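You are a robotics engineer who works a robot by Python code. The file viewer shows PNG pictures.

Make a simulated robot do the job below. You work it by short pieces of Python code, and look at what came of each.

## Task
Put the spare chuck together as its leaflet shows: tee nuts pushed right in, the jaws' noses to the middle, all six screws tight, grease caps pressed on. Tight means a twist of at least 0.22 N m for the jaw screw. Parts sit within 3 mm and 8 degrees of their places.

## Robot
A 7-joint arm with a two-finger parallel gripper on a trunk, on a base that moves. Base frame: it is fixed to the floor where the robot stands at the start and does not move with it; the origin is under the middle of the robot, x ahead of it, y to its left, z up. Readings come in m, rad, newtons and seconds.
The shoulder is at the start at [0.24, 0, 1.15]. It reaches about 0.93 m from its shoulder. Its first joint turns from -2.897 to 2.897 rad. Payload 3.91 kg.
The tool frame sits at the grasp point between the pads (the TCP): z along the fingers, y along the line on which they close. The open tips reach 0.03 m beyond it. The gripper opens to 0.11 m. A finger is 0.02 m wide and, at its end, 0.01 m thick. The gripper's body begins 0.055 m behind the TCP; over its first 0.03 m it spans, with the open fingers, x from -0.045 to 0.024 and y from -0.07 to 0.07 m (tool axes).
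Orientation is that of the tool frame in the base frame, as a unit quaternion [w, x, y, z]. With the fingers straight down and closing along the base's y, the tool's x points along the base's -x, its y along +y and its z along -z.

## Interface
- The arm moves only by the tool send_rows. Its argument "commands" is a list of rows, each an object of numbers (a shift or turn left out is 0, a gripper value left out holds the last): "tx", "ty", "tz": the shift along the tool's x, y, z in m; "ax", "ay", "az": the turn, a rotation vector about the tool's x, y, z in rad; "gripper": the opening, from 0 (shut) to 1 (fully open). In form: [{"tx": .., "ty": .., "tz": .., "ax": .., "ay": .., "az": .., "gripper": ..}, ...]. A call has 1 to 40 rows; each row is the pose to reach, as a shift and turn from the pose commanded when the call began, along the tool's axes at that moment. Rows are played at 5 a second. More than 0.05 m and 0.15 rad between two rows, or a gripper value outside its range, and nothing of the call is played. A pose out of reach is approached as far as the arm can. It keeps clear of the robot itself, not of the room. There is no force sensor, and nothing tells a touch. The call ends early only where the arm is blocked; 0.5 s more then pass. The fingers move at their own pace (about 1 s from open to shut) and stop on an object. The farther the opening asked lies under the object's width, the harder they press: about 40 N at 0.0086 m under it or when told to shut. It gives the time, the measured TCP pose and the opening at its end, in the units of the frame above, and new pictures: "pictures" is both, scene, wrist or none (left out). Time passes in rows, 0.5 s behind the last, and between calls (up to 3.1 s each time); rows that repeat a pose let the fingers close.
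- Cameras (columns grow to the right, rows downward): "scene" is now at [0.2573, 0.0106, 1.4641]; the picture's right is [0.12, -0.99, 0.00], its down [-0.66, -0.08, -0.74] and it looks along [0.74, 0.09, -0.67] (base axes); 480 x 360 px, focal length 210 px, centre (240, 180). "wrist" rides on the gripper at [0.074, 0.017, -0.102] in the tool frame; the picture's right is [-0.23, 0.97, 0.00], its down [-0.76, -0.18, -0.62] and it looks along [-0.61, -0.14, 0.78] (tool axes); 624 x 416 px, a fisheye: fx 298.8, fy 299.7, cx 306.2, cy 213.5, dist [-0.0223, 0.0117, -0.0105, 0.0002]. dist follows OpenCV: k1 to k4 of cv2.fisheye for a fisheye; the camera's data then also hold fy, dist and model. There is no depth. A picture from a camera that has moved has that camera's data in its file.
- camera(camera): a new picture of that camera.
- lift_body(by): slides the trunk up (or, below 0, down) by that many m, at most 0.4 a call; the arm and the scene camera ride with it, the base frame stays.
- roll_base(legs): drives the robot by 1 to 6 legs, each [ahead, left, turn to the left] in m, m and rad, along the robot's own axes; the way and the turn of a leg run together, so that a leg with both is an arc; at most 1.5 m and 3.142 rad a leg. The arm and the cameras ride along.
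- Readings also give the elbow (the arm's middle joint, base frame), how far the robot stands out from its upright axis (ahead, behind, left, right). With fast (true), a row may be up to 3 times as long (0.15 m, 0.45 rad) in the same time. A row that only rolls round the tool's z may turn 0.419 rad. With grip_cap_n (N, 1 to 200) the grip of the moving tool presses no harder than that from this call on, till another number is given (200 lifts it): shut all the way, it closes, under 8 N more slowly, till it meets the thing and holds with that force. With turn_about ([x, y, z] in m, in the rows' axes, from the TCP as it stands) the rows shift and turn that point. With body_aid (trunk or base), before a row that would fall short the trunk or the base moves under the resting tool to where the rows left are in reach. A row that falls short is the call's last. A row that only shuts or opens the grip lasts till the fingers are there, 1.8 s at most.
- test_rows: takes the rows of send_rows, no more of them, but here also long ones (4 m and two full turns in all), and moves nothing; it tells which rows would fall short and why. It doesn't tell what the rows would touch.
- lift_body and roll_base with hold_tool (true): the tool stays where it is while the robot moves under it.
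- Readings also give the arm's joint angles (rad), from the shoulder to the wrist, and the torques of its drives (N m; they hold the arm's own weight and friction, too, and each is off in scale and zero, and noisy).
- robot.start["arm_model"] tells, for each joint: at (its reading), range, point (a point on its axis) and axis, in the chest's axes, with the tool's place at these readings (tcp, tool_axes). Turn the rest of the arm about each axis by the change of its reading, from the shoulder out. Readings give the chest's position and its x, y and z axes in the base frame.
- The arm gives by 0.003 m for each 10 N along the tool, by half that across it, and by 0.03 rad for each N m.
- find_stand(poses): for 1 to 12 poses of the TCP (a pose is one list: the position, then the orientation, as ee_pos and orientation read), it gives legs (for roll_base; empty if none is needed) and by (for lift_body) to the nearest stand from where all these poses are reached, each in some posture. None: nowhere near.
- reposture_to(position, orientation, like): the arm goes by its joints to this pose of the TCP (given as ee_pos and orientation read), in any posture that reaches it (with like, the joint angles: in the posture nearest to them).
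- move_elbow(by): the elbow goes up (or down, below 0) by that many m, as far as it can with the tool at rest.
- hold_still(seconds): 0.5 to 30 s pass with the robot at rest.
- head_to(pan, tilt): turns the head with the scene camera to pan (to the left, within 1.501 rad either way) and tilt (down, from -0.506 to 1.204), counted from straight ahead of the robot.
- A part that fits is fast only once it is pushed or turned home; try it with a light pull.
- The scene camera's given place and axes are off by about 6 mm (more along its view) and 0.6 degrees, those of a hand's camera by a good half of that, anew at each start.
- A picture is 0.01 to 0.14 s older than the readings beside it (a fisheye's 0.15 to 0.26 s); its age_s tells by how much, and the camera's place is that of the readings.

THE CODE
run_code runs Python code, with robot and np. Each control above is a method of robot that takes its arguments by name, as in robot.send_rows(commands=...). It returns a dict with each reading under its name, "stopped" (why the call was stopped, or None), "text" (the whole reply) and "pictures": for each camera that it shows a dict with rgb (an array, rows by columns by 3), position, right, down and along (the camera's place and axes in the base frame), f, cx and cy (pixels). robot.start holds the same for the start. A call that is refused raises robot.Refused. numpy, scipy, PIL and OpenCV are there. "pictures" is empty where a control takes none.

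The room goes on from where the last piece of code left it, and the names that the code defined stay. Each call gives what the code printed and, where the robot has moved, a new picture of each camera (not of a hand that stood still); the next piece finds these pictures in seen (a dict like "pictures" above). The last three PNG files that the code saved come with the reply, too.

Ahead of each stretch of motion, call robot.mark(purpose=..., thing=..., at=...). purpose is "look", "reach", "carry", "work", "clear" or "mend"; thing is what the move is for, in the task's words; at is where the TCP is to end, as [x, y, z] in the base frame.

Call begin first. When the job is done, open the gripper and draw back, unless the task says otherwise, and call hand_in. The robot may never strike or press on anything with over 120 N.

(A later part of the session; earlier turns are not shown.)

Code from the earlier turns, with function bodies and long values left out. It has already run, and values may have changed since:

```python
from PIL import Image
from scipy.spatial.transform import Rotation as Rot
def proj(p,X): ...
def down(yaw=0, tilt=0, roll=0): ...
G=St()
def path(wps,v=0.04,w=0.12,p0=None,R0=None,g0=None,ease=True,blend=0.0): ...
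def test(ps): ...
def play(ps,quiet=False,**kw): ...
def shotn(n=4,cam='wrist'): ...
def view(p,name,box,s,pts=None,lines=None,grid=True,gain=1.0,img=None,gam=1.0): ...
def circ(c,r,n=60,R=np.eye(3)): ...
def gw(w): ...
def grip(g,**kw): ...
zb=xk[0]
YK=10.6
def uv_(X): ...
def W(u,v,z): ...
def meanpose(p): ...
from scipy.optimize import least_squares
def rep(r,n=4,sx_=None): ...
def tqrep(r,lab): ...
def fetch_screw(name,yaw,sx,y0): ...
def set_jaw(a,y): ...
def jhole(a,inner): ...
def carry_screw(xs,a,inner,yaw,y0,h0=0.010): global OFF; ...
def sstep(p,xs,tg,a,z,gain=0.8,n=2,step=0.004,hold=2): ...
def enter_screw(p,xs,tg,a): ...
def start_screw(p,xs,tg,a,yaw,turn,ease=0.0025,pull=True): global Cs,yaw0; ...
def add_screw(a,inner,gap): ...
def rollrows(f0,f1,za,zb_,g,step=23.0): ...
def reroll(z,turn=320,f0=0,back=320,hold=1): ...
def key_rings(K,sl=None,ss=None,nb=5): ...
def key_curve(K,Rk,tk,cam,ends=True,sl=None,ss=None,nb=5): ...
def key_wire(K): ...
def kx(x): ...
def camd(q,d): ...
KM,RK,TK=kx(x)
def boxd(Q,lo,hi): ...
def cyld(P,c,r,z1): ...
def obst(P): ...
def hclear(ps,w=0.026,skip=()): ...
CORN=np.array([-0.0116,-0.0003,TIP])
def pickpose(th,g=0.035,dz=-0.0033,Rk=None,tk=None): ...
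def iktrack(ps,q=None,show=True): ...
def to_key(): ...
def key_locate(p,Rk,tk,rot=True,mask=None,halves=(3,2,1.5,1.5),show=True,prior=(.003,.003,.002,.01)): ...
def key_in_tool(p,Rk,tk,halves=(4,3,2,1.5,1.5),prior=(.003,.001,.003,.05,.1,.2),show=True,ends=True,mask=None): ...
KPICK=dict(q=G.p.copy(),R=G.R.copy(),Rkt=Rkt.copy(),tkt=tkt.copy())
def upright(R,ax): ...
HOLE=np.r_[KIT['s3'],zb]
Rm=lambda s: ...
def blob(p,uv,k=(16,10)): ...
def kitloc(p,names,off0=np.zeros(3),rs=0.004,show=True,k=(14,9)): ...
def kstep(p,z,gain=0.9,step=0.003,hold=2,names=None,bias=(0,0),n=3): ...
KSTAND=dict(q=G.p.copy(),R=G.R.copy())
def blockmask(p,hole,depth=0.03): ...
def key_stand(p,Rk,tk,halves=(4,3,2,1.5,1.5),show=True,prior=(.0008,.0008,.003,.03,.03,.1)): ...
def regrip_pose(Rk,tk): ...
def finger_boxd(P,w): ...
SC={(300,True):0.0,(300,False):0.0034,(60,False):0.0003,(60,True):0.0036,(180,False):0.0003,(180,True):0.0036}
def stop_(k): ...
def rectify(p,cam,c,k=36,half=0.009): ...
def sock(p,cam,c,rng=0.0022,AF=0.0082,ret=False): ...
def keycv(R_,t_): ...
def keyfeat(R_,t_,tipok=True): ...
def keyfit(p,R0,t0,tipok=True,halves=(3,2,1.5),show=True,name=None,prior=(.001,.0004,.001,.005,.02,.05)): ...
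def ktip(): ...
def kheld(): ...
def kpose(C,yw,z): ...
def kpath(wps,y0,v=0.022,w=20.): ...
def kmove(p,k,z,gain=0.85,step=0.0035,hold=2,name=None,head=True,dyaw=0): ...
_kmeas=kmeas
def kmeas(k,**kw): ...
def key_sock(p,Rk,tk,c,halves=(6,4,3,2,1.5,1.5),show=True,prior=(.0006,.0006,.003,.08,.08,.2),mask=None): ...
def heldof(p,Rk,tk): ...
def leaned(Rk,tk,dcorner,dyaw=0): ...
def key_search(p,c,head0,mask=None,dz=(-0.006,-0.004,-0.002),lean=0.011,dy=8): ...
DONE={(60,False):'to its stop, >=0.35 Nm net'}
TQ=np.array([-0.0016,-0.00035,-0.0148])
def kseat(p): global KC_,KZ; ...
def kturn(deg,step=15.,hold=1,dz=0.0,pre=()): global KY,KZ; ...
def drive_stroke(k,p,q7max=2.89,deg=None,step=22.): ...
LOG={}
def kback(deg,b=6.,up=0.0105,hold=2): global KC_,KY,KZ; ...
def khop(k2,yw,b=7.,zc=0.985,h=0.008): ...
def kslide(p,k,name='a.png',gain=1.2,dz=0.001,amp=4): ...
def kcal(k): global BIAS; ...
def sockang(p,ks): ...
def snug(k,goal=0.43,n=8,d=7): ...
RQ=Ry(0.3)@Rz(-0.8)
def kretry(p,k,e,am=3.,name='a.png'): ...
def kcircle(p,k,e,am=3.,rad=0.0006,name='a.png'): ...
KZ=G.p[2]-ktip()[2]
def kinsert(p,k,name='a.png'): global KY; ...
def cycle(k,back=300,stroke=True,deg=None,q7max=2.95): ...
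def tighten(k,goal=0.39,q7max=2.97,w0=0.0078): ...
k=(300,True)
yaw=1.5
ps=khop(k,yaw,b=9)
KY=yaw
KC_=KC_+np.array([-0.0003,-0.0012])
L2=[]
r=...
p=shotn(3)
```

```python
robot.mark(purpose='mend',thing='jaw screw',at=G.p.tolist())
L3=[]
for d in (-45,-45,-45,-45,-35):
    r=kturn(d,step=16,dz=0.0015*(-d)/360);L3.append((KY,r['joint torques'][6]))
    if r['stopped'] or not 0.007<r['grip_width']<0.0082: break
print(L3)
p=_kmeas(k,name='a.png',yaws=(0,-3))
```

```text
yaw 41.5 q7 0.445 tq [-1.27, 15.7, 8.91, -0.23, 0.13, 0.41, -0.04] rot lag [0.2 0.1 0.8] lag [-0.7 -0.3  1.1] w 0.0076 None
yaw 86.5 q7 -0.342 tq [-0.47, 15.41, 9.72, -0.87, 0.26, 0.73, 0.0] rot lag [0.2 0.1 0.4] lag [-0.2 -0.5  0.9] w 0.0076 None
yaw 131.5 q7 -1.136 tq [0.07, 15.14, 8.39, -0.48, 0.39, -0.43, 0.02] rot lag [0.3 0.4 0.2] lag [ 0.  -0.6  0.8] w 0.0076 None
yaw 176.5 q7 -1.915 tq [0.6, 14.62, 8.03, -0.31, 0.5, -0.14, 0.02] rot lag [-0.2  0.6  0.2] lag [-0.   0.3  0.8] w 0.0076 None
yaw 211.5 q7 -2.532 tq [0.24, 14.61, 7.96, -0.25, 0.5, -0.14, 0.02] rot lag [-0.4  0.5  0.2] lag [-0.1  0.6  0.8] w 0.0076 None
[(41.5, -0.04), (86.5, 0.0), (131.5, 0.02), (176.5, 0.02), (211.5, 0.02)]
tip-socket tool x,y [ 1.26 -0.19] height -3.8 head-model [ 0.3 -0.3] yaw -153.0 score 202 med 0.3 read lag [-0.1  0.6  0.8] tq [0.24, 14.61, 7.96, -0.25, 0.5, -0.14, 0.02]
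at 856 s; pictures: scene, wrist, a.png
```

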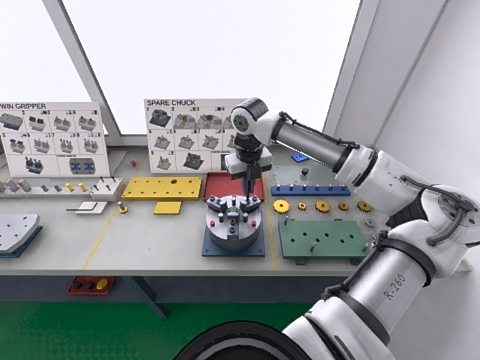

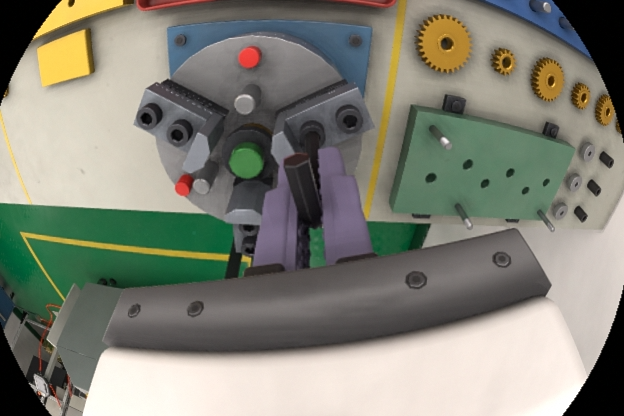

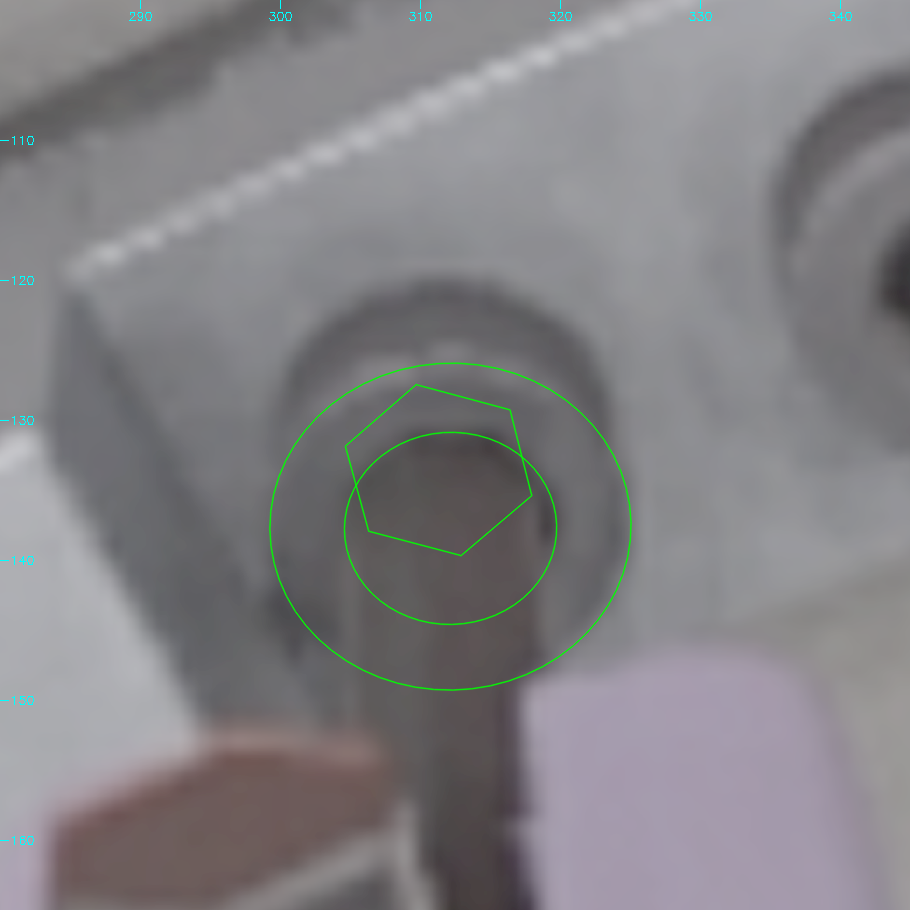

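```python
robot.mark(purpose='work',thing='jaw screw',at=G.p.tolist())
L4=[]
for d in (92,30,30,25,20,10):
    r=kturn(d,step=18,dz=-0.0015*d/360);L4.append((KY,r['joint torques'][6]))
    if r['stopped'] or not 0.007<r['grip_width']<0.008 or r['joint torques'][6]>0.36: break
while KY>-100 and 0.007<r['grip_width']<0.008 and not r['stopped'] and r['joint torques'][6]<0.41:
    r=kturn(7);L4.append((KY,r['joint torques'][6],r['grip_width']))
print(L4)
p=shotn(3);keyfit(p,RQ,TQ,tipok=False,halves=(5,3,2,1.5),prior=(.001,.0004,.001,.005,.004,.1),name='b.png')
```

```text
yaw 119.5 q7 -0.958 tq [0.24, 15.93, 9.33, -1.79, -0.05, 0.02, 0.09] rot lag [0.2 0.1 0.2] lag [-0.  -0.4  0.9] w 0.0076 None
yaw 89.5 q7 -0.445 tq [0.73, 15.65, 8.86, -1.77, -0.07, 0.1, 0.06] rot lag [0.3 0.2 0.1] lag [-0.5 -0.6  0.9] w 0.0076 None
yaw 59.5 q7 0.068 tq [-0.49, 15.34, 9.12, -2.09, 0.23, 0.47, 0.12] rot lag [0.4 0.1 0.3] lag [-0.7 -0.5  1. ] w 0.0076 None
yaw 34.5 q7 0.503 tq [0.31, 15.72, 8.89, -2.09, 0.03, 0.06, 0.16] rot lag [ 0.1 -0.1  0.1] lag [-1.  -0.5  1. ] w 0.0076 None
yaw 14.5 q7 0.852 tq [0.45, 13.75, 8.34, -1.69, 0.03, 0.18, 0.23] rot lag [ 0.2 -0.4  0. ] lag [-1.3 -0.3  1.1] w 0.0076 None
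yaw 4.5 q7 1.014 tq [1.21, 15.03, 8.29, -3.35, -0.56, 0.14, 0.21] rot lag [-0.1 -0.  -0.2] lag [-0.9 -0.3  1.1] w 0.0076 None
yaw -2.5 q7 1.134 tq [0.85, 14.95, 8.0, -1.93, 0.06, 0.17, 0.25] rot lag [-0.1 -0.1 -0.3] lag [-1.1 -0.3  1.1] w 0.0076 None
yaw -9.5 q7 1.257 tq [1.29, 15.36, 8.4, -3.76, -0.65, 0.04, 0.27] rot lag [-0.3  0.1 -0.4] lag [-0.9 -0.3  1.1] w 0.0076 None
yaw -16.5 q7 1.379 tq [0.55, 15.26, 8.85, -2.51, 0.08, 0.03, 0.27] rot lag [-0.4 -0.1 -0.4] lag [-1.1 -0.   1.1] w 0.0076 None
yaw -23.5 q7 1.496 tq [1.32, 15.29, 7.61, -2.21, -0.14, -0.43, 0.27] rot lag [-0.3 -0.2 -0.5] lag [-1.2  0.1  1.1] w 0.0076 None
yaw -30.5 q7 1.632 tq [1.6, 15.31, 7.35, -1.67, 0.24, -0.88, 0.31] rot lag [-0.4 -0.1 -0.4] lag [-1.2  0.3  1.1] w 0.0077 None
yaw -37.5 q7 1.745 tq [1.37, 14.86, 7.26, -2.62, -0.18, -0.51, 0.36] rot lag [-0.6  0.1 -0.7] lag [-1.1  0.3  1. ] w 0.0077 None
yaw -44.5 q7 1.868 tq [1.69, 14.61, 7.23, -1.96, 0.28, -0.79, 0.39] rot lag [-0.5  0.3 -0.6] lag [-1.   0.4  1. ] w 0.0077 None
yaw -51.5 q7 1.981 tq [1.71, 14.96, 7.3, -1.77, 0.24, -0.89, 0.4] rot lag [-0.6  0.1 -0.9] lag [-0.9  0.5  1. ] w 0.0077 None
yaw -58.5 q7 2.107 tq [1.48, 15.04, 7.16, -1.9, 0.06, -0.74, 0.41] rot lag [-0.5  0.1 -0.9] lag [-0.8  0.7  1. ] w 0.0078 None
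[(119.5, 0.09), (89.5, 0.06), (59.5, 0.12), (34.5, 0.16), (14.5, 0.23), (4.5, 0.21), (-2.5, 0.25, 0.0076), (-9.5, 0.27, 0.0076), (-16.5, 0.27, 0.0076), (-23.5, 0.27, 0.0076), (-30.5, 0.31, 0.0077), (-37.5, 0.36, 0.0077), (-44.5, 0.39, 0.0077), (-51.5, 0.4, 0.0077), (-58.5, 0.41, 0.0078)]
key n 28 / 28 med 0.13 corner [ -1.7   0.2 -15.1] rot [ 0.9 -1.4 -4.5] tip [-3.96 -1.14 74.6 ]
at 867 s; pictures: scene, wrist, b.png
```

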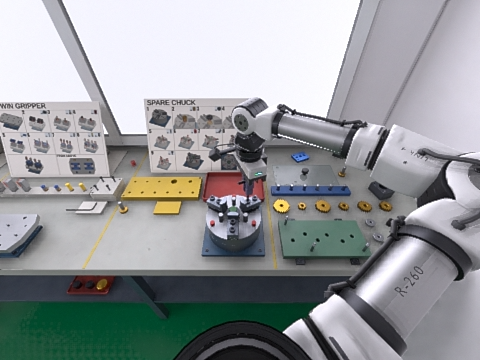

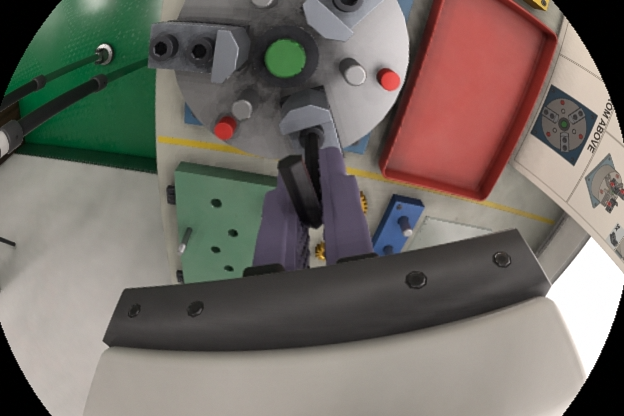

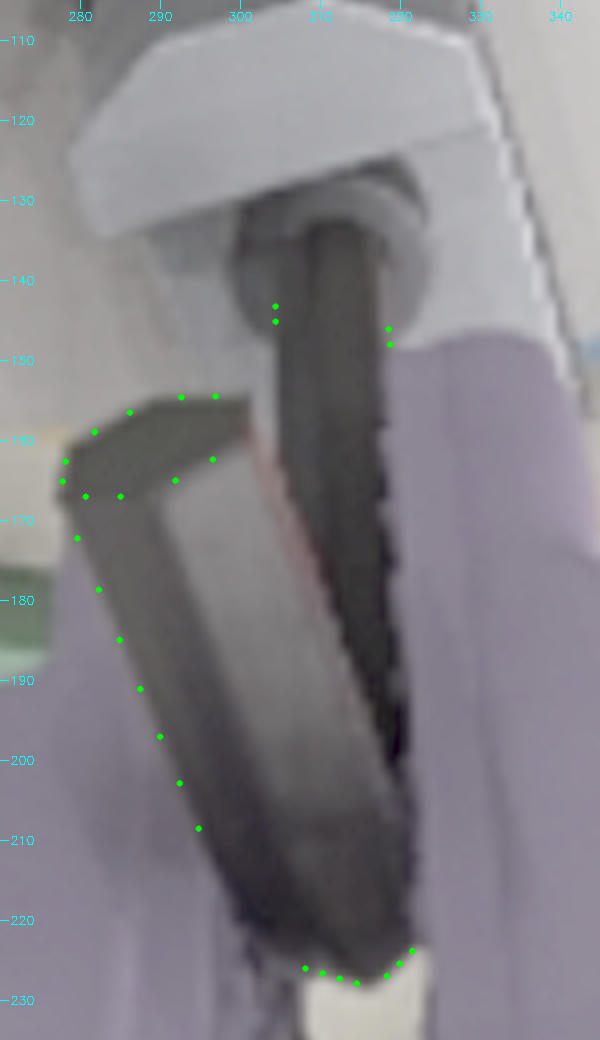

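```python
DONE[k]='0.35 net (after backing off a catch)'
D={'60o':[(-y,t) for y,t in zip((107,92,77,62,47,32,17,2,-13,-28,-43,-58,-73,-88,-112,-137),(.08,.09,.06,.08,.10,.10,.06,.13,.12,.13,.20,.19,.19,.22,.26,.30))],
 '60i':[l[:2] for l in LOG[(60,True)]],'300o':[l[:2] for l in LOG[(300,False)][:9]]+[(1546,.33),(1552,.33)],'180i':[l[:2] for l in LOG[(180,True)][:-1]],'180o':[l[:2] for l in LOG[(180,False)]],'300i':[(-l[0],l[1]) for l in L4]}
END={'60o':161,'60i':1538,'300o':1559,'180i':1496,'180o':1561,'300i':58.5};names=list(D)
def ramp(x,a_,b_): x=np.maximum(x,0);return 0.075+a_*x+b_*x*x
def res(y): return np.concatenate([ramp(np.array(D[n])[:,0]-END[n]+y[2+i],y[0],y[1])-np.array(D[n])[:,1] for i,n in enumerate(names)])
s=least_squares(res,np.r_[0.001,5e-6,[160]*6],x_scale=np.r_[1e-3,1e-5,[10]*6]);print(s.x[:2],np.std(s.fun))
for i,n in enumerate(names): print(n,'past seat',round(s.x[2+i]),'net twist',round(ramp(s.x[2+i],*s.x[:2])-0.05,3))
p=_kmeas(k,n=5)
for q in [q for q in G.pics[340:] if 'em' in q and q['med']<0.33]:
    for kk in ((60,False),(60,True)):
        uv=proj(q,stop_(kk))
        if 15<uv[0]<610 and 14<uv[1]<230 and not(240<uv[0]<380 and uv[1]>125):
            o=sock(q,q,stop_(kk))
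            if o['mag']>5: print(kk[1],round(o['an']),end=' | ')
```

```text
[0.0009 0.    ] 0.024281570472545946
60o past seat 178 net twist 0.355
60i past seat 158 net twist 0.3
300o past seat 177 net twist 0.351
180i past seat 167 net twist 0.324
180o past seat 173 net twist 0.341
300i past seat 174 net twist 0.342
tip-socket tool x,y [1.32 0.4 ] height -3.8 head-model [-0.4 -0.4] yaw -54.6 score 170 med 0.29 read lag [-0.8  0.7  1. ] tq [1.48, 15.04, 7.16, -1.9, 0.06, -0.74, 0.41]
True 10 | False 23 | True 7 | True 11 | True 14 | True 14 | True 14 |
at 867 s; pictures: none, as the robot has not moved
```

```python
zb_=G.last['ee_pos'][2]-ktip()[2];b=9;yaw=YK-90-1.0
ps=[kpose(KC_,KY+b,KZ+0.001),kpose(KC_,KY+b,zb_+0.005),kpose(KC_,KY+b,zb_+0.012)]
sv=G.p,G.R;G.p,G.R=ps[-1][0],ps[-1][1];d=HOLE[:2]-KC_;y0=KY+b;offk=-W(0.0022,0.0005,0)[:2]
ps+=kpath([(KC_+d*0.03,0.986,y0,0.012),(KC_+d*0.45,0.988,y0-15,0.03),(KC_+d*0.96,0.915,yaw,0.03),(HOLE[:2]+offk,zb+0.020,yaw,0.014),(HOLE[:2]+offk,zb+0.011,yaw,0.009)],y0,w=8);G.p,G.R=sv
print(len(ps),[round(min(d.min() for d in obst((q_+R_@ktip())[None]).values())*1e3) for q_,R_,_ in ps],hclear(ps[3:],0.008));r=test(ps);assert 'every row' in r['text']
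robot.mark(purpose='carry',thing='hex key',at=(HOLE+[0,0,0.058]).tolist())
r=play(ps+[ps[-1]]*2,fast=True)
p=shotn(4);meanpose(p);kitloc(p,['s1','s4','pin1','green'],W(0.002,0.002,0.0005),0.003,k=(10,10));h,R=p['true']
RQ,TQ=keyfit(p,RQ,TQ,name='b.png');tip=ktip();print('tip-hole',np.round(uv_(h+R@tip-HOLE)*1e3,1))
view(p,'a.png',(280,100,345,165),14,gam=0.6,lines=[proj(p,circ(HOLE,0.0053))])
```

```text
19 [-7, -2, 5, 11, 13, 25, 27, 30, 38, 51, 69, 88, 78, 67, 55, 44, 31, 20, 11] [(51, 'fing', 'jaw300'), (54, 'fing', 'kit'), (57, 'fing', 'jaw60'), (62, 'fing', 'jaw180'), (66, 'fing', 'pad'), (76, 'fing', 'table')]
every row is in reach
t 871.0 hand [0.7199 0.3383 0.9546] hand-cmd mm [2.5 0.  0.3] read-cmd [ 0.2 -2.1 -0. ] rot deg [-0.05 -0.31  0.08] w 0.0076 stop None
  q [0.148, 1.712, -1.721, 1.222, 1.751, -1.478, 2.649] tq [0.26, 23.18, 9.88, -1.91, -0.22, 0.08, 0.06] chest z 1.1412
res px [[6.0, -0.8], [-0.3, -0.3], [0.0, 0.2], [-0.0, 0.7]] off uvz [ 0.7  2.3 -0.6] rot [ 0.03 -0.09  0.09]
key n 38 / 38 med 0.19 corner [ -1.3  -0.2 -15.6] rot [ 0.1  0.5 -0.8] tip [-0.5  -0.38 74.19]
tip-hole [ 1.1  0.2 11.6]
at 871 s; pictures: scene, wrist, b.png, a.png
```

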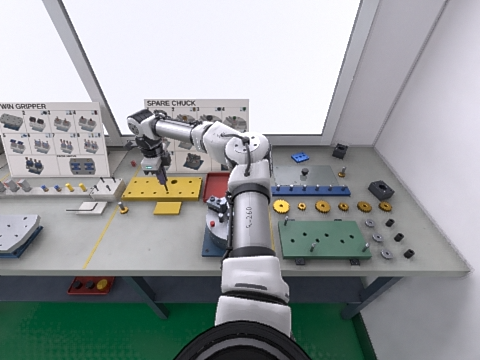

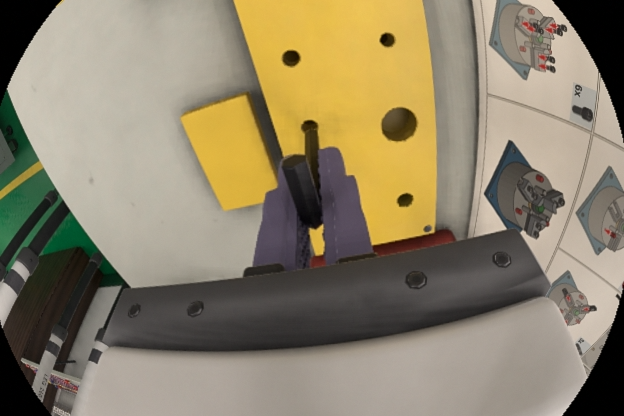

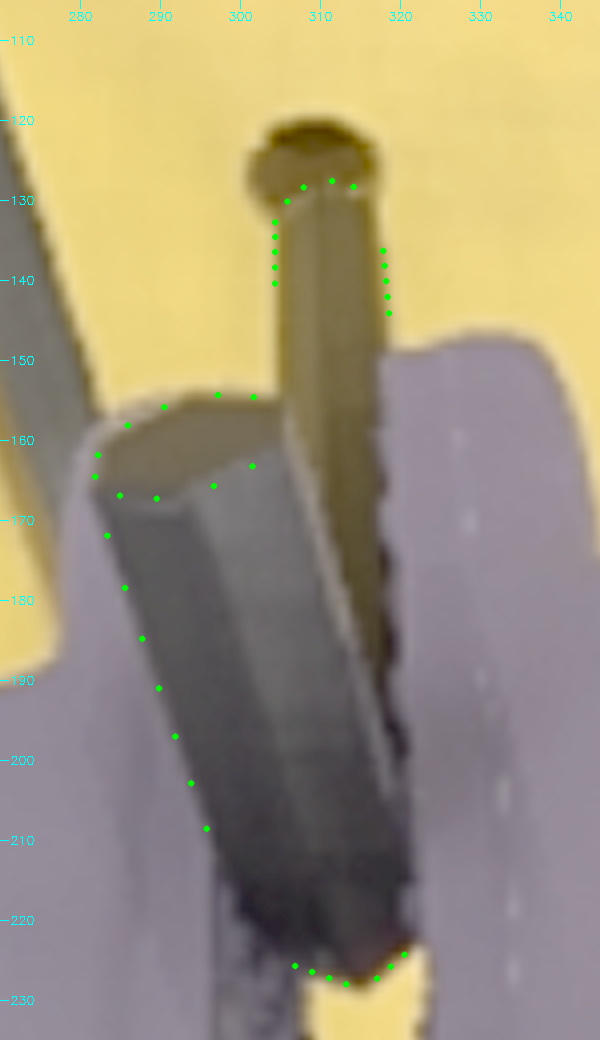

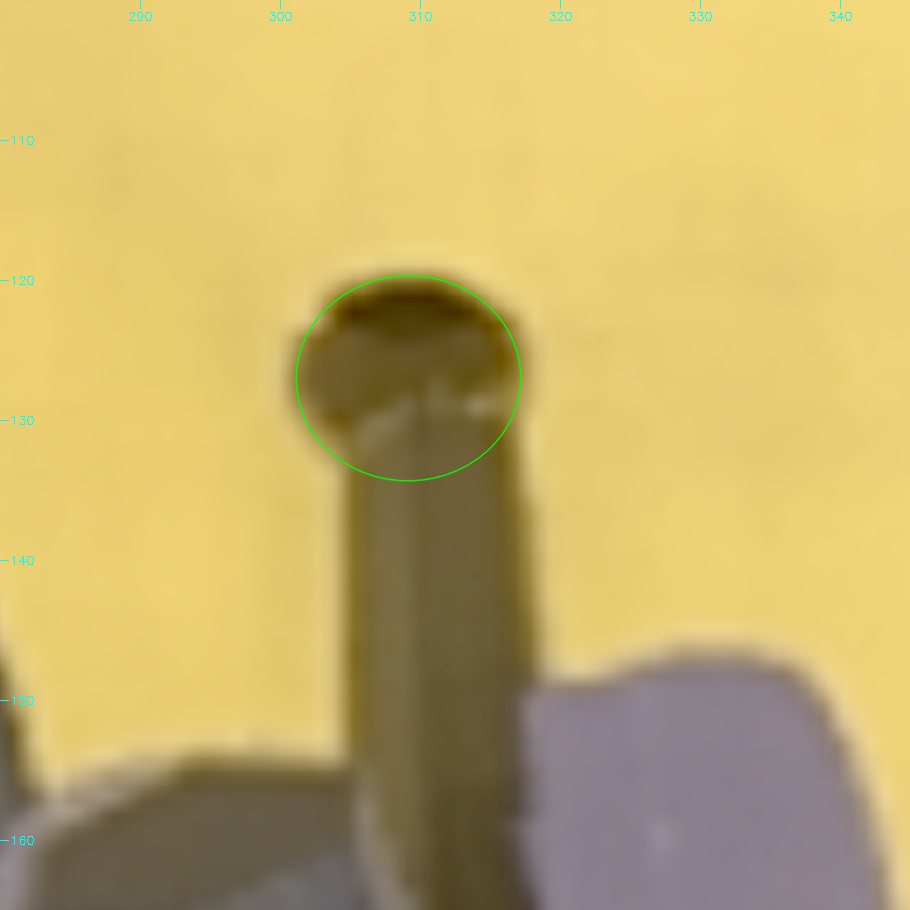

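```python
tip=np.array([-0.0009,-0.00045,0.0751]);KN=['s4','pin1','green']
def kstep(p,z,gain=0.9,step=0.003,hold=2,names=None,n=3,kk=(10,10)):
    h,R=p['true'];e=h+R@tip-HOLE;d=np.r_[-gain*e[:2],z-e[2]];k_=max(1,int(np.ceil(abs(d[2])/step)));p0=G.p.copy();off=h-p['rd'][0]
    rr=play([(p0+np.r_[d[:2],d[2]*min(1,(i+1)/k_)],G.R,G.g) for i in range(k_+hold)],quiet=True)
    p=shotn(n);kitloc(p,KN if names is None else names,off,0.003,show=False,k=kk);h,R=p['true'];p['e']=uv_(h+R@tip-HOLE);p['tq']=rr['joint torques'][1]+rr['joint torques'][2]
    print('want',round(z*1e3,1),'tip-hole',np.round(p['e']*1e3,1),'read lag',np.round(uv_(rr['ee_pos']-G.p)*1e3,1),'tq',rr['joint torques'],'w',rr['grip_width'],rr['stopped']);return p
p=kstep(p,0.002)
if np.hypot(*p['e'][:2])>0.0008: p=kstep(p,0.0012)
if np.hypot(*p['e'][:2])<0.0009: p=kstep(p,-0.003,gain=0.6)
view(p,'a.png',(280,100,345,165),14,gam=0.6,lines=[proj(p,circ(HOLE,0.0053))])
```

```text
want 2.0 tip-hole [-0.1  0.4  2.7] read lag [-0.2 -1.6  1. ] tq [0.76, 23.77, 10.14, -1.77, -0.19, -0.01, 0.05] w 0.0076 None
want -3.0 tip-hole [-1.1  0.4 -3.7] read lag [-1.1 -0.2  0.4] tq [0.78, 23.16, 10.06, -2.04, -0.26, -0.01, 0.05] w 0.0076 None
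at 873 s; pictures: scene, wrist, a.png
```

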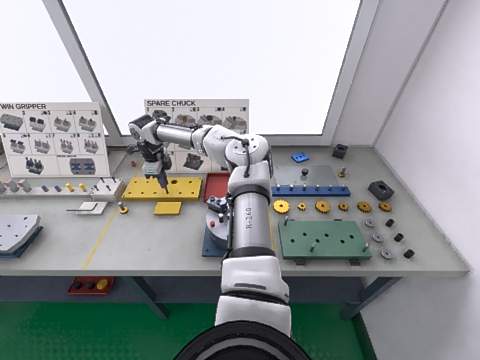

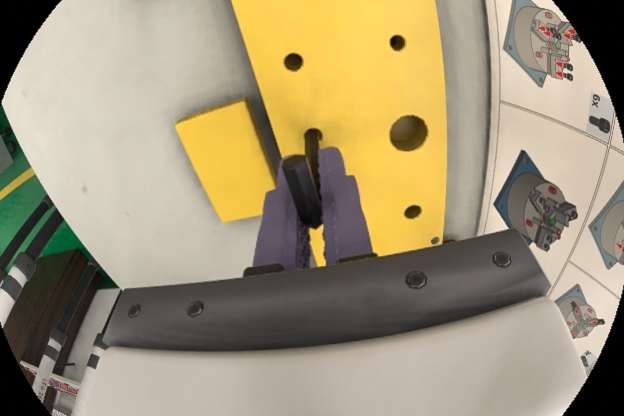

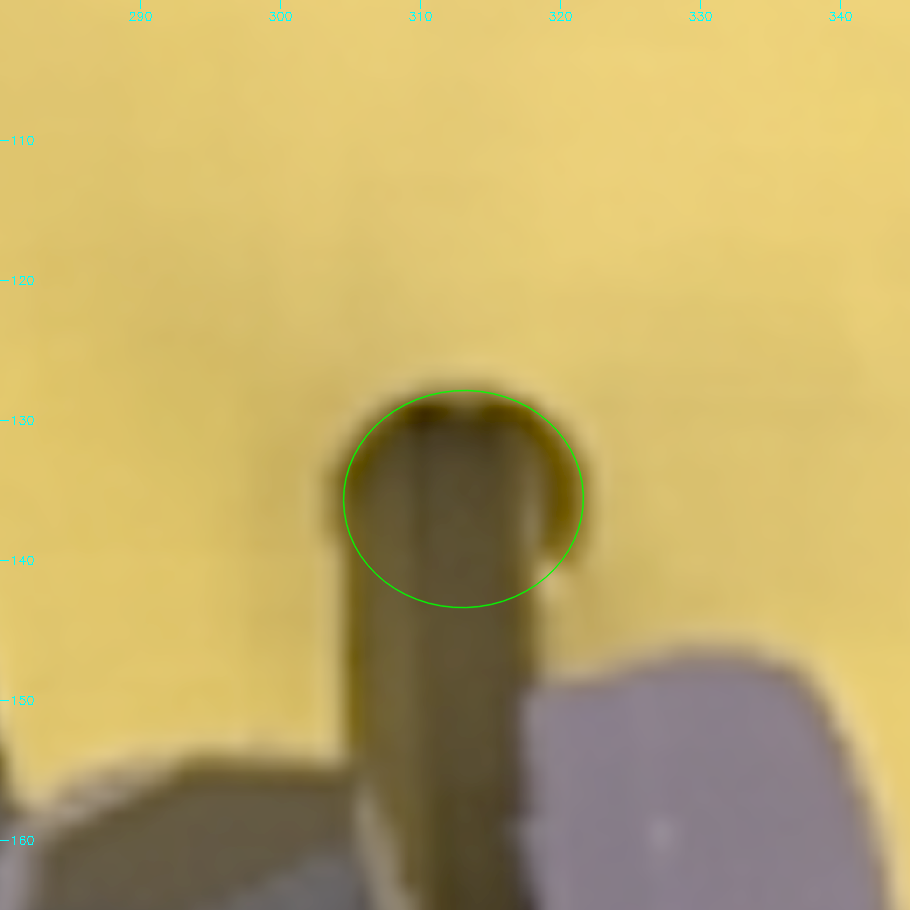

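```python
p=kstep(p,-0.0172,gain=0.7,step=0.004,hold=1)
robot.mark(purpose='clear',thing='hex key',at=(G.p+[0,0,0.06]).tolist())
r=play([(G.p,G.R,gw(0.011)),(G.p,G.R,gw(0.018)),(G.p,G.R,gw(0.028))],quiet=True);r=grip(gw(0.028))
off=p['true'][0]-p['rd'][0];p=shotn(4);kitloc(p,['s1','s2','s4','pin1','green'],off,0.003,k=(9,9));h,R=p['true']
RKS,TKS=key_stand(p,R@RQ,h+R@TQ,halves=(4,3,2,1.5,1.5))
view(p,'b.png',(240,100,380,250),6,gam=0.5,lines=[proj(p,w@RKS.T+TKS) for w in key_wire(KM)]+[proj(p,circ(HOLE,0.0053))])
```

```text
want -17.2 tip-hole [  0.3   0.5 -16.7] read lag [-0.8  0.4  0.8] tq [1.06, 22.73, 9.55, -1.69, -0.1, 0.02, 0.03] w 0.0076 None
t 875.4 hand [0.7171 0.336  0.9251] hand-cmd mm [-0.3 -2.  -1.4] read-cmd [-0.6  0.1  0.5] rot deg [-0.09 -0.22 -0.01] w 0.0286 stop None
  q [0.147, 1.679, -1.752, 1.227, 1.731, -1.438, 2.653] tq [0.68, 23.28, 9.56, -1.71, -0.2, 0.04, 0.04] chest z 1.1415
res px [[-0.4, -4.5], [0.1, 0.2], [-0.0, -0.0], [-0.0, -0.0], [0.3, 0.1]] off uvz [2.4 4.4 0.9] rot [ 0.06 -0.05  0.  ]
stand fit n 29 / 58 med 0.39 corner [-1.9  1.2 75.5] axis [ 0.021 -0.01  -1.   ] short [ 0.029  1.    -0.01 ]
at 875 s; pictures: scene, wrist, b.png
```

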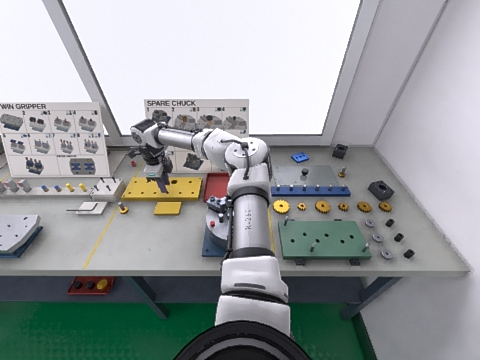

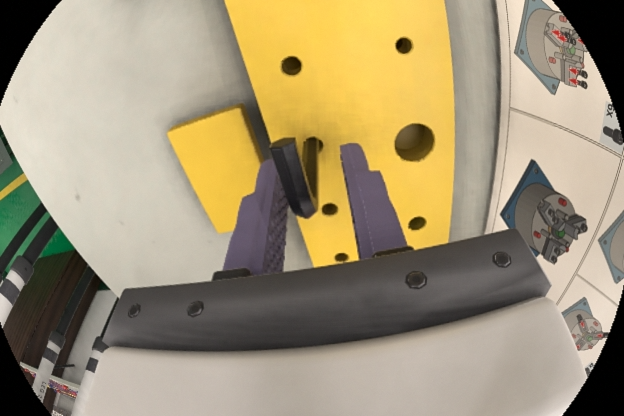

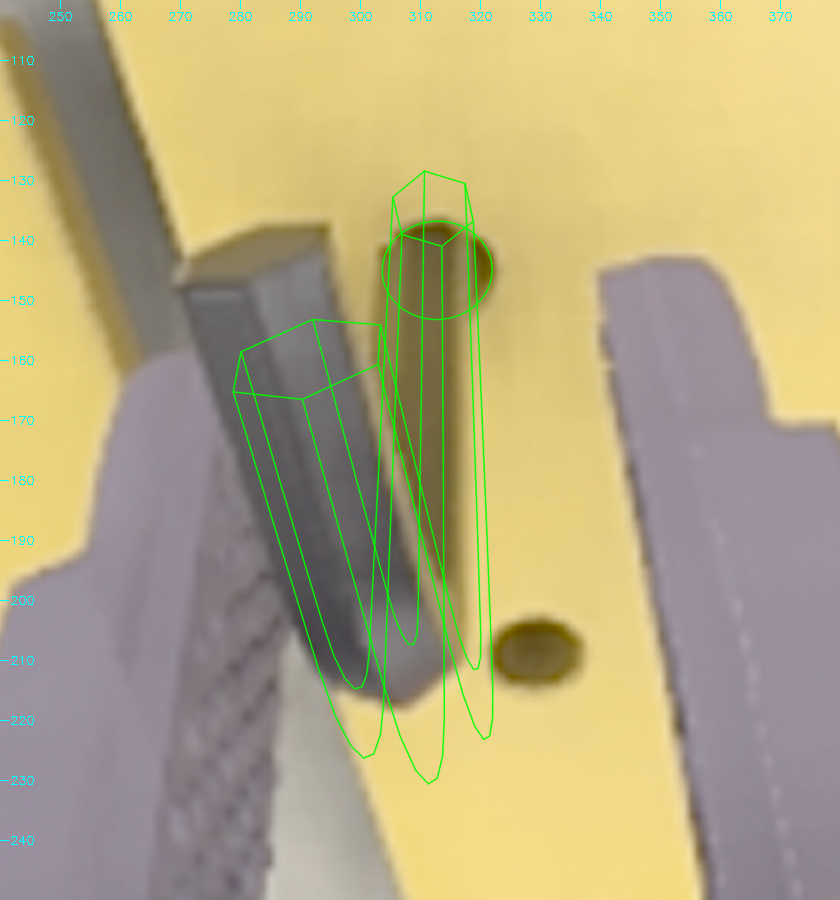

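```python
print(G.p, G.g)
Image.fromarray(p['rgb']).save('a.png')
```

```text
[0.7174 0.338  0.9265] 0.2545454545454546
at 875 s; pictures: a.png
```

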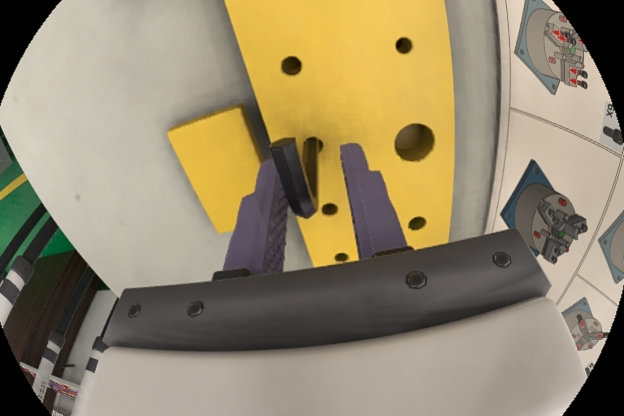

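```python
best=None
R0=down(YK+90+180)  # short arm along +v
print(uv_(R0[:,0]),uv_(R0[:,2]))
Rs_,ts_=None,None
for lu,lv,yw in [(-0.003,0.0045,0),(-0.004,0.004,0),(-0.002,0.005,3)]:
    d=W(lu,lv,0)-W(0,0,0)
    Rk=Rot.from_rotvec(np.array([-d[1],d[0],0])/0.064).as_matrix()@down(YK+90+180+yw)
    tk=HOLE+[0,0,-0.008]-Rk[:,2]*(KM['LL']-0.009)
    Rs_,ts_=key_stand(p,Rk,tk,halves=(5,4,3,2,1.5,1.5))
view(p,'a.png',(240,110,380,250),6,lines=[proj(p,L@Rs_.T+ts_) for L in key_wire(KM)],gam=0.6)
view(p,'b.png',(240,110,380,250),6,gam=0.6)
```

```text
[-0.  1.  0.] [ 0.  0. -1.]
stand fit n 33 / 58 med 0.27 corner [-3.2  6.5 74.8] axis [ 0.024 -0.08  -0.997] short [ 0.006  0.997 -0.08 ]
stand fit n 33 / 58 med 0.21 corner [-3.2  6.5 74.9] axis [ 0.024 -0.08  -0.996] short [ 0.006  0.997 -0.08 ]
stand fit n 33 / 58 med 0.24 corner [-3.2  6.5 74.9] axis [ 0.023 -0.081 -0.996] short [ 0.005  0.997 -0.08 ]
at 875 s; pictures: a.png, b.png
```

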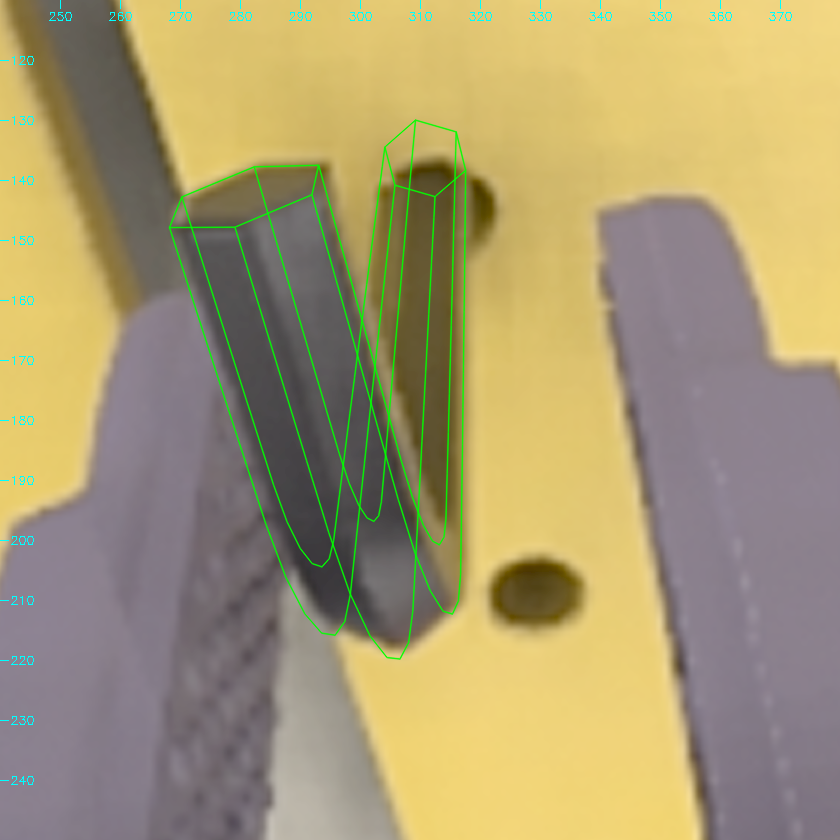

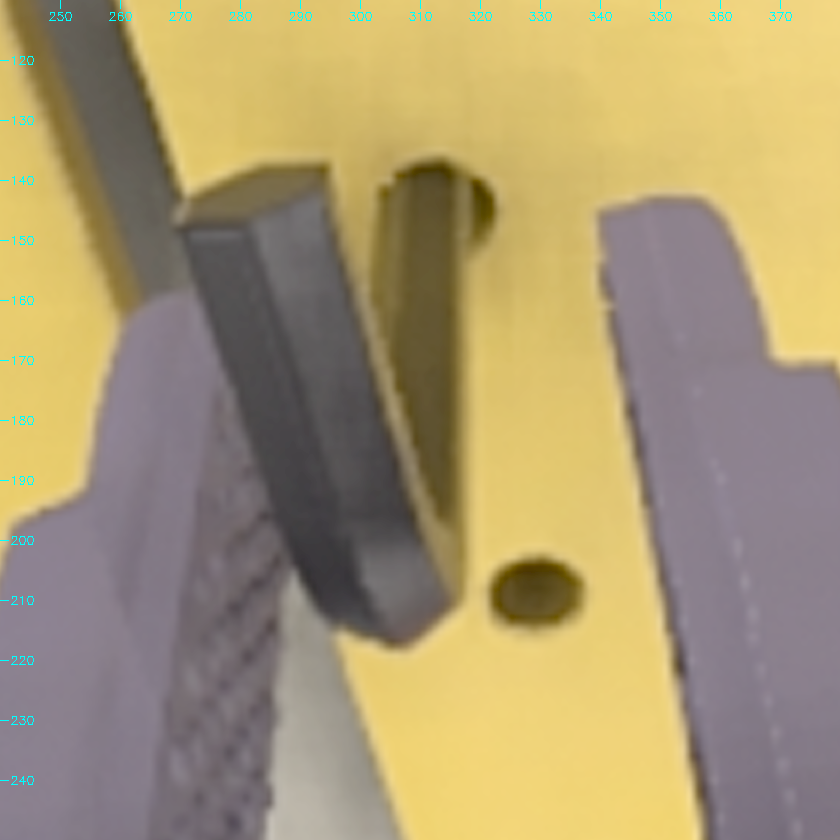

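```python
RKS,TKS=Rs_,ts_
KP=np.vstack(key_wire(KM));KPw=KP@RKS.T+TKS
def keyclear(ps):
    out=[]
    for p_,R,g in ps:
        L=(KPw-p_)@R
        out.append(min(finger_boxd(L,g*0.11).min(),boxd(L,(-0.045,-0.07,-0.2),(0.09,0.07,-0.055)).min()))
    return np.round(np.array(out)*1e3).astype(int)
Rkt,tkt=KPICK['Rkt'],KPICK['tkt']
RG=down(YK,48-1.0)
gp=TKS+RKS[:,2]*0.035
gt=tkt+Rkt[:,2]*0.035
qg=gp-RG@gt-(W(0,0.001,0)-W(0,0,0))
print(uv_(qg),uv_(KSTAND['q']),gt)
pre=qg-RG[:,2]*0.028
u0=uv_(G.p);print(u0,uv_(pre))
wps=[(W(u0[0]-0.001,u0[1]-0.016,0.955),G.R,G.g,0.025),(W(0.738,0.176,0.975),down(-52,10),gw(.026)),(W(0.712,0.195,0.968),down(-12,32),gw(.026)),(pre,RG,gw(.026))]
ps=path(wps,w=0.125,blend=0.7)
fine=path(wps,v=0.01,w=0.03,blend=2.8)
print(len(ps),keyclear(ps),keyclear(fine).min());print(hclear(ps));test(ps)
print(keyclear(path([(qg,RG,gw(.026))],p0=pre,R0=RG,g0=gw(.026),v=0.004)),hclear([(qg,RG,0)]))
```

```text
[0.7397 0.2045 0.9234] [0.743  0.1997 0.92  ] [-0.0078 -0.0002  0.0304]
[0.7673 0.2003 0.9265] [0.7193 0.2045 0.9425]
17 [10 13 13 13 13 15 16 15 16 16 15 15 15 13 13 13 14] 10
[(37, 'fing', 'kit'), (47, 'fing', 'pad'), (59, 'fing', 'table'), (84, 'cam', 'table'), (86, 'body', 'stem'), (91, 'fing', 'stem')]
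every row is in reach
[13 11 10  9  8  7  7  7] [(26, 'fing', 'kit'), (43, 'fing', 'pad'), (48, 'fing', 'table'), (65, 'cam', 'table'), (68, 'body', 'stem'), (78, 'cam', 'pad')]
at 875 s; pictures: scene, wrist
```

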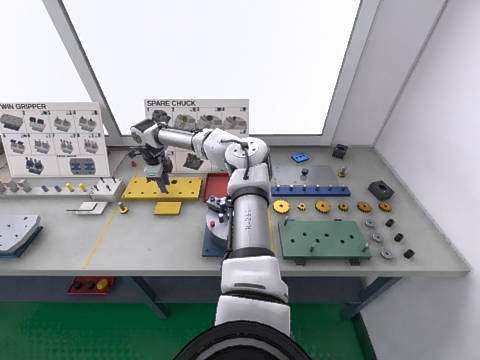

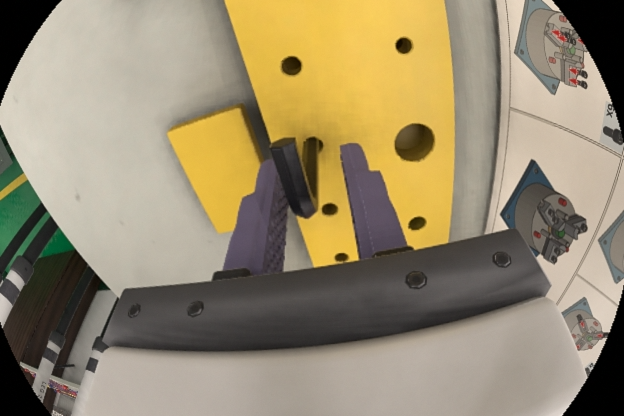

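```python
robot.mark(purpose='reach',thing='hex key',at=[float(x) for x in qg])
r=play(ps+[ps[-1]]*2)
p=shotn(4)
print(p.keys())
Image.fromarray(p['rgb']).save('a.png')
```

```text
t 879.3 hand [0.6687 0.3337 0.9403] hand-cmd mm [-0.7  0.4 -2.2] read-cmd [-0.8 -0.1 -2.1] rot deg [-0.31  0.07  0.1 ] w 0.0266 stop None
  q [0.22, 1.873, -1.962, 1.932, 0.878, -1.295, 1.943] tq [0.92, 19.36, 9.94, -2.33, -0.88, -0.32, 0.08] chest z 1.1419
dict_keys(['position', 'right', 'down', 'along', 'f', 'cx', 'cy', 'fy', 'dist', 'model', 'age_s', 'rgb', 'rd', 'cmd', 'ee', 'R', 'read', 'w', 'cam', 'id'])
at 879 s; pictures: scene, wrist, a.png
```

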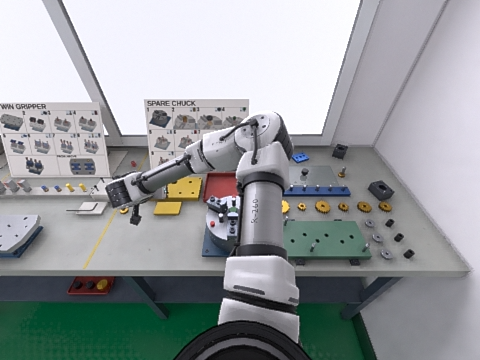

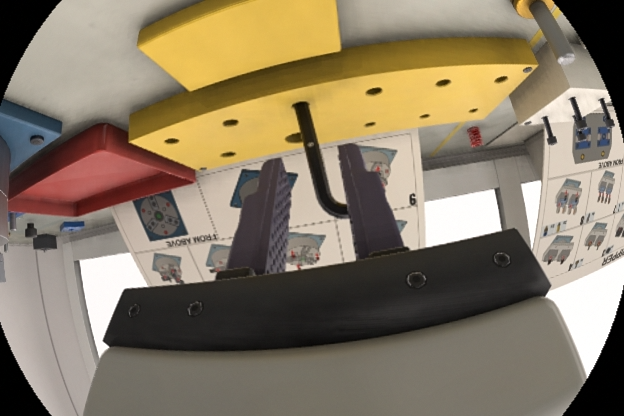

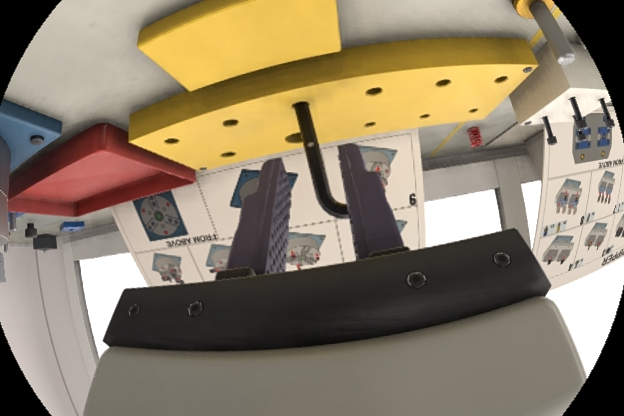

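```python
x=kitloc(p,['s1','s2','s4','s5','s6','pin2','pin3','green'])
view(p,'a.png',(260,80,380,240),6,lines=[proj(p,L@RKS.T+TKS) for L in key_wire(KM)],gam=0.6)
R2,t2=key_stand(p,RKS,TKS,prior=(.0008,.0008,.003,.01,.01,.03))
view(p,'b.png',(260,80,380,240),6,lines=[proj(p,L@R2.T+t2) for L in key_wire(KM)],gam=0.6)
print(uv_(p['true'][0]),uv_(G.p))
```

```text
res px [[-0.2, 0.0], [0.1, -0.1], [0.1, 0.1], [0.1, 0.2], [-0.1, 0.1], [-0.1, -0.2], [0.1, -0.1], [-0.0, -0.0]] off uvz [-1.3  1.  -1.1] rot [ 0.11  0.32 -0.41]
stand fit n 31 / 58 med 0.2 corner [-2.9  5.6 73. ] axis [ 0.022 -0.069 -0.997] short [ 0.003  0.998 -0.069]
[0.7174 0.206  0.9392] [0.7193 0.2045 0.9425]
at 879 s; pictures: a.png, b.png
```

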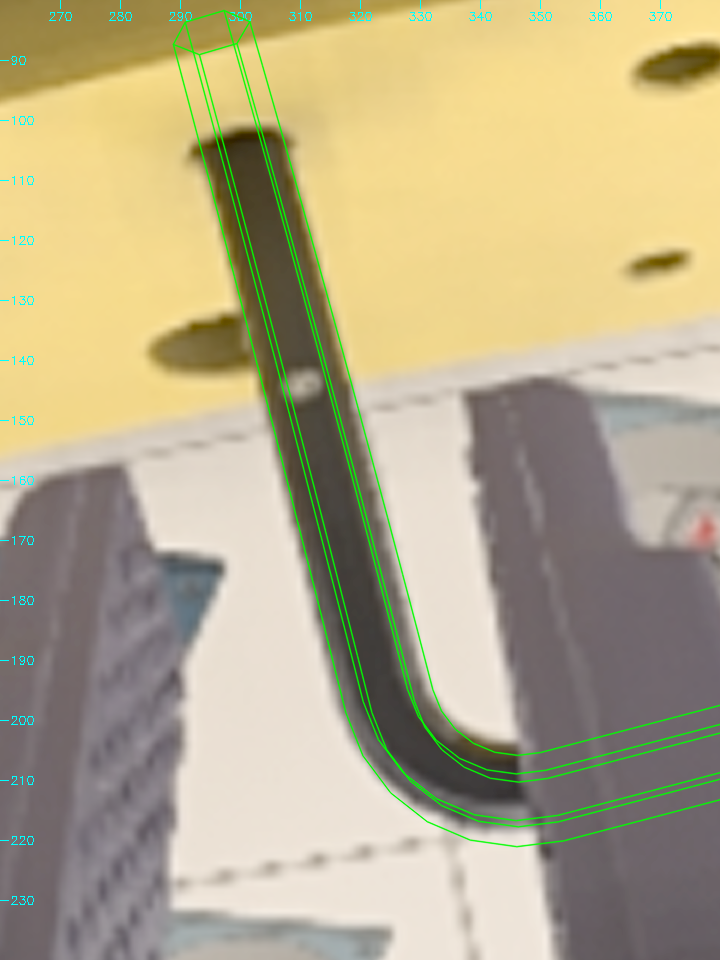

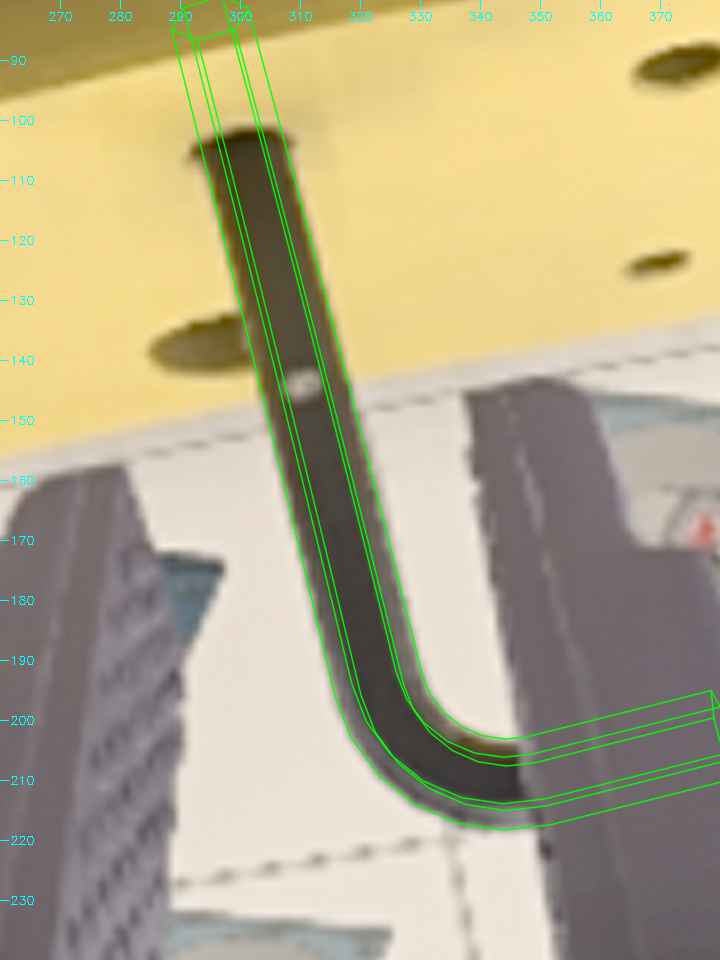

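```python
RKS,TKS=R2,t2
off=p['true'][0]-G.p
gp=TKS+RKS[:,2]*0.035
g_uv=uv_(gp);h_uv=uv_(HOLE)
tgt=W(g_uv[0]+0.0045,h_uv[1]+0.001,g_uv[2])   # where the finger corner is to be
qg=tgt-RG@CORN-off*np.array([1,1,0.6])
print(CORN,uv_(qg),uv_(off))
ps=path([(qg,RG,gw(.024))],v=0.012)
print(keyclear([(a+off,b,c) for a,b,c in ps]))
robot.mark(purpose='reach',thing='hex key',at=[float(x) for x in qg])
r=play(ps+[ps[-1]]*2)
p=shotn(4)
x=kitloc(p,['s1','s2','s4','s5','s6','pin2','pin3','green'],off0=p['true'][0]-p['rd'][0] if 'true' in p else np.array([-0.001,0.001,-0.001]))
h,R=p['true']
print('corner rel key pt',np.round(uv_(h+R@CORN-gp)*1e3,1),'rel hole',np.round(uv_(h+R@CORN-HOLE)*1e3,1))
view(p,'a.png',(240,60,400,240),5,lines=[proj(p,L@RKS.T+TKS) for L in key_wire(KM)],gam=0.6)
```

```text
[-0.0116 -0.0003  0.0333] [0.7415 0.2013 0.9226] [-0.0018  0.0016 -0.0033]
[14 10  6  5]
t 880.6 hand [0.6935 0.3354 0.9216] hand-cmd mm [ 1.6  1.1 -1. ] read-cmd [1.4 1.4 0.4] rot deg [-0.44  0.18  0.11] w 0.0247 stop None
  q [0.211, 1.84, -1.995, 1.857, 0.853, -1.243, 1.913] tq [1.23, 19.17, 9.78, -1.94, -1.02, -0.39, 0.09] chest z 1.14
res px [[-0.0, -0.2], [-0.0, 0.1], [-0.1, 0.0], [0.2, 0.1], [-0.0, 0.1], [0.1, -0.2], [-0.2, -0.1], [0.0, 0.1]] off uvz [-0.8  1.1 -1.7] rot [ 0.05  0.14 -0.17]
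corner rel key pt [ 7.2 -2.  -1. ] rel hole [ 5.1  1.2 37.1]
at 881 s; pictures: scene, wrist, a.png
```

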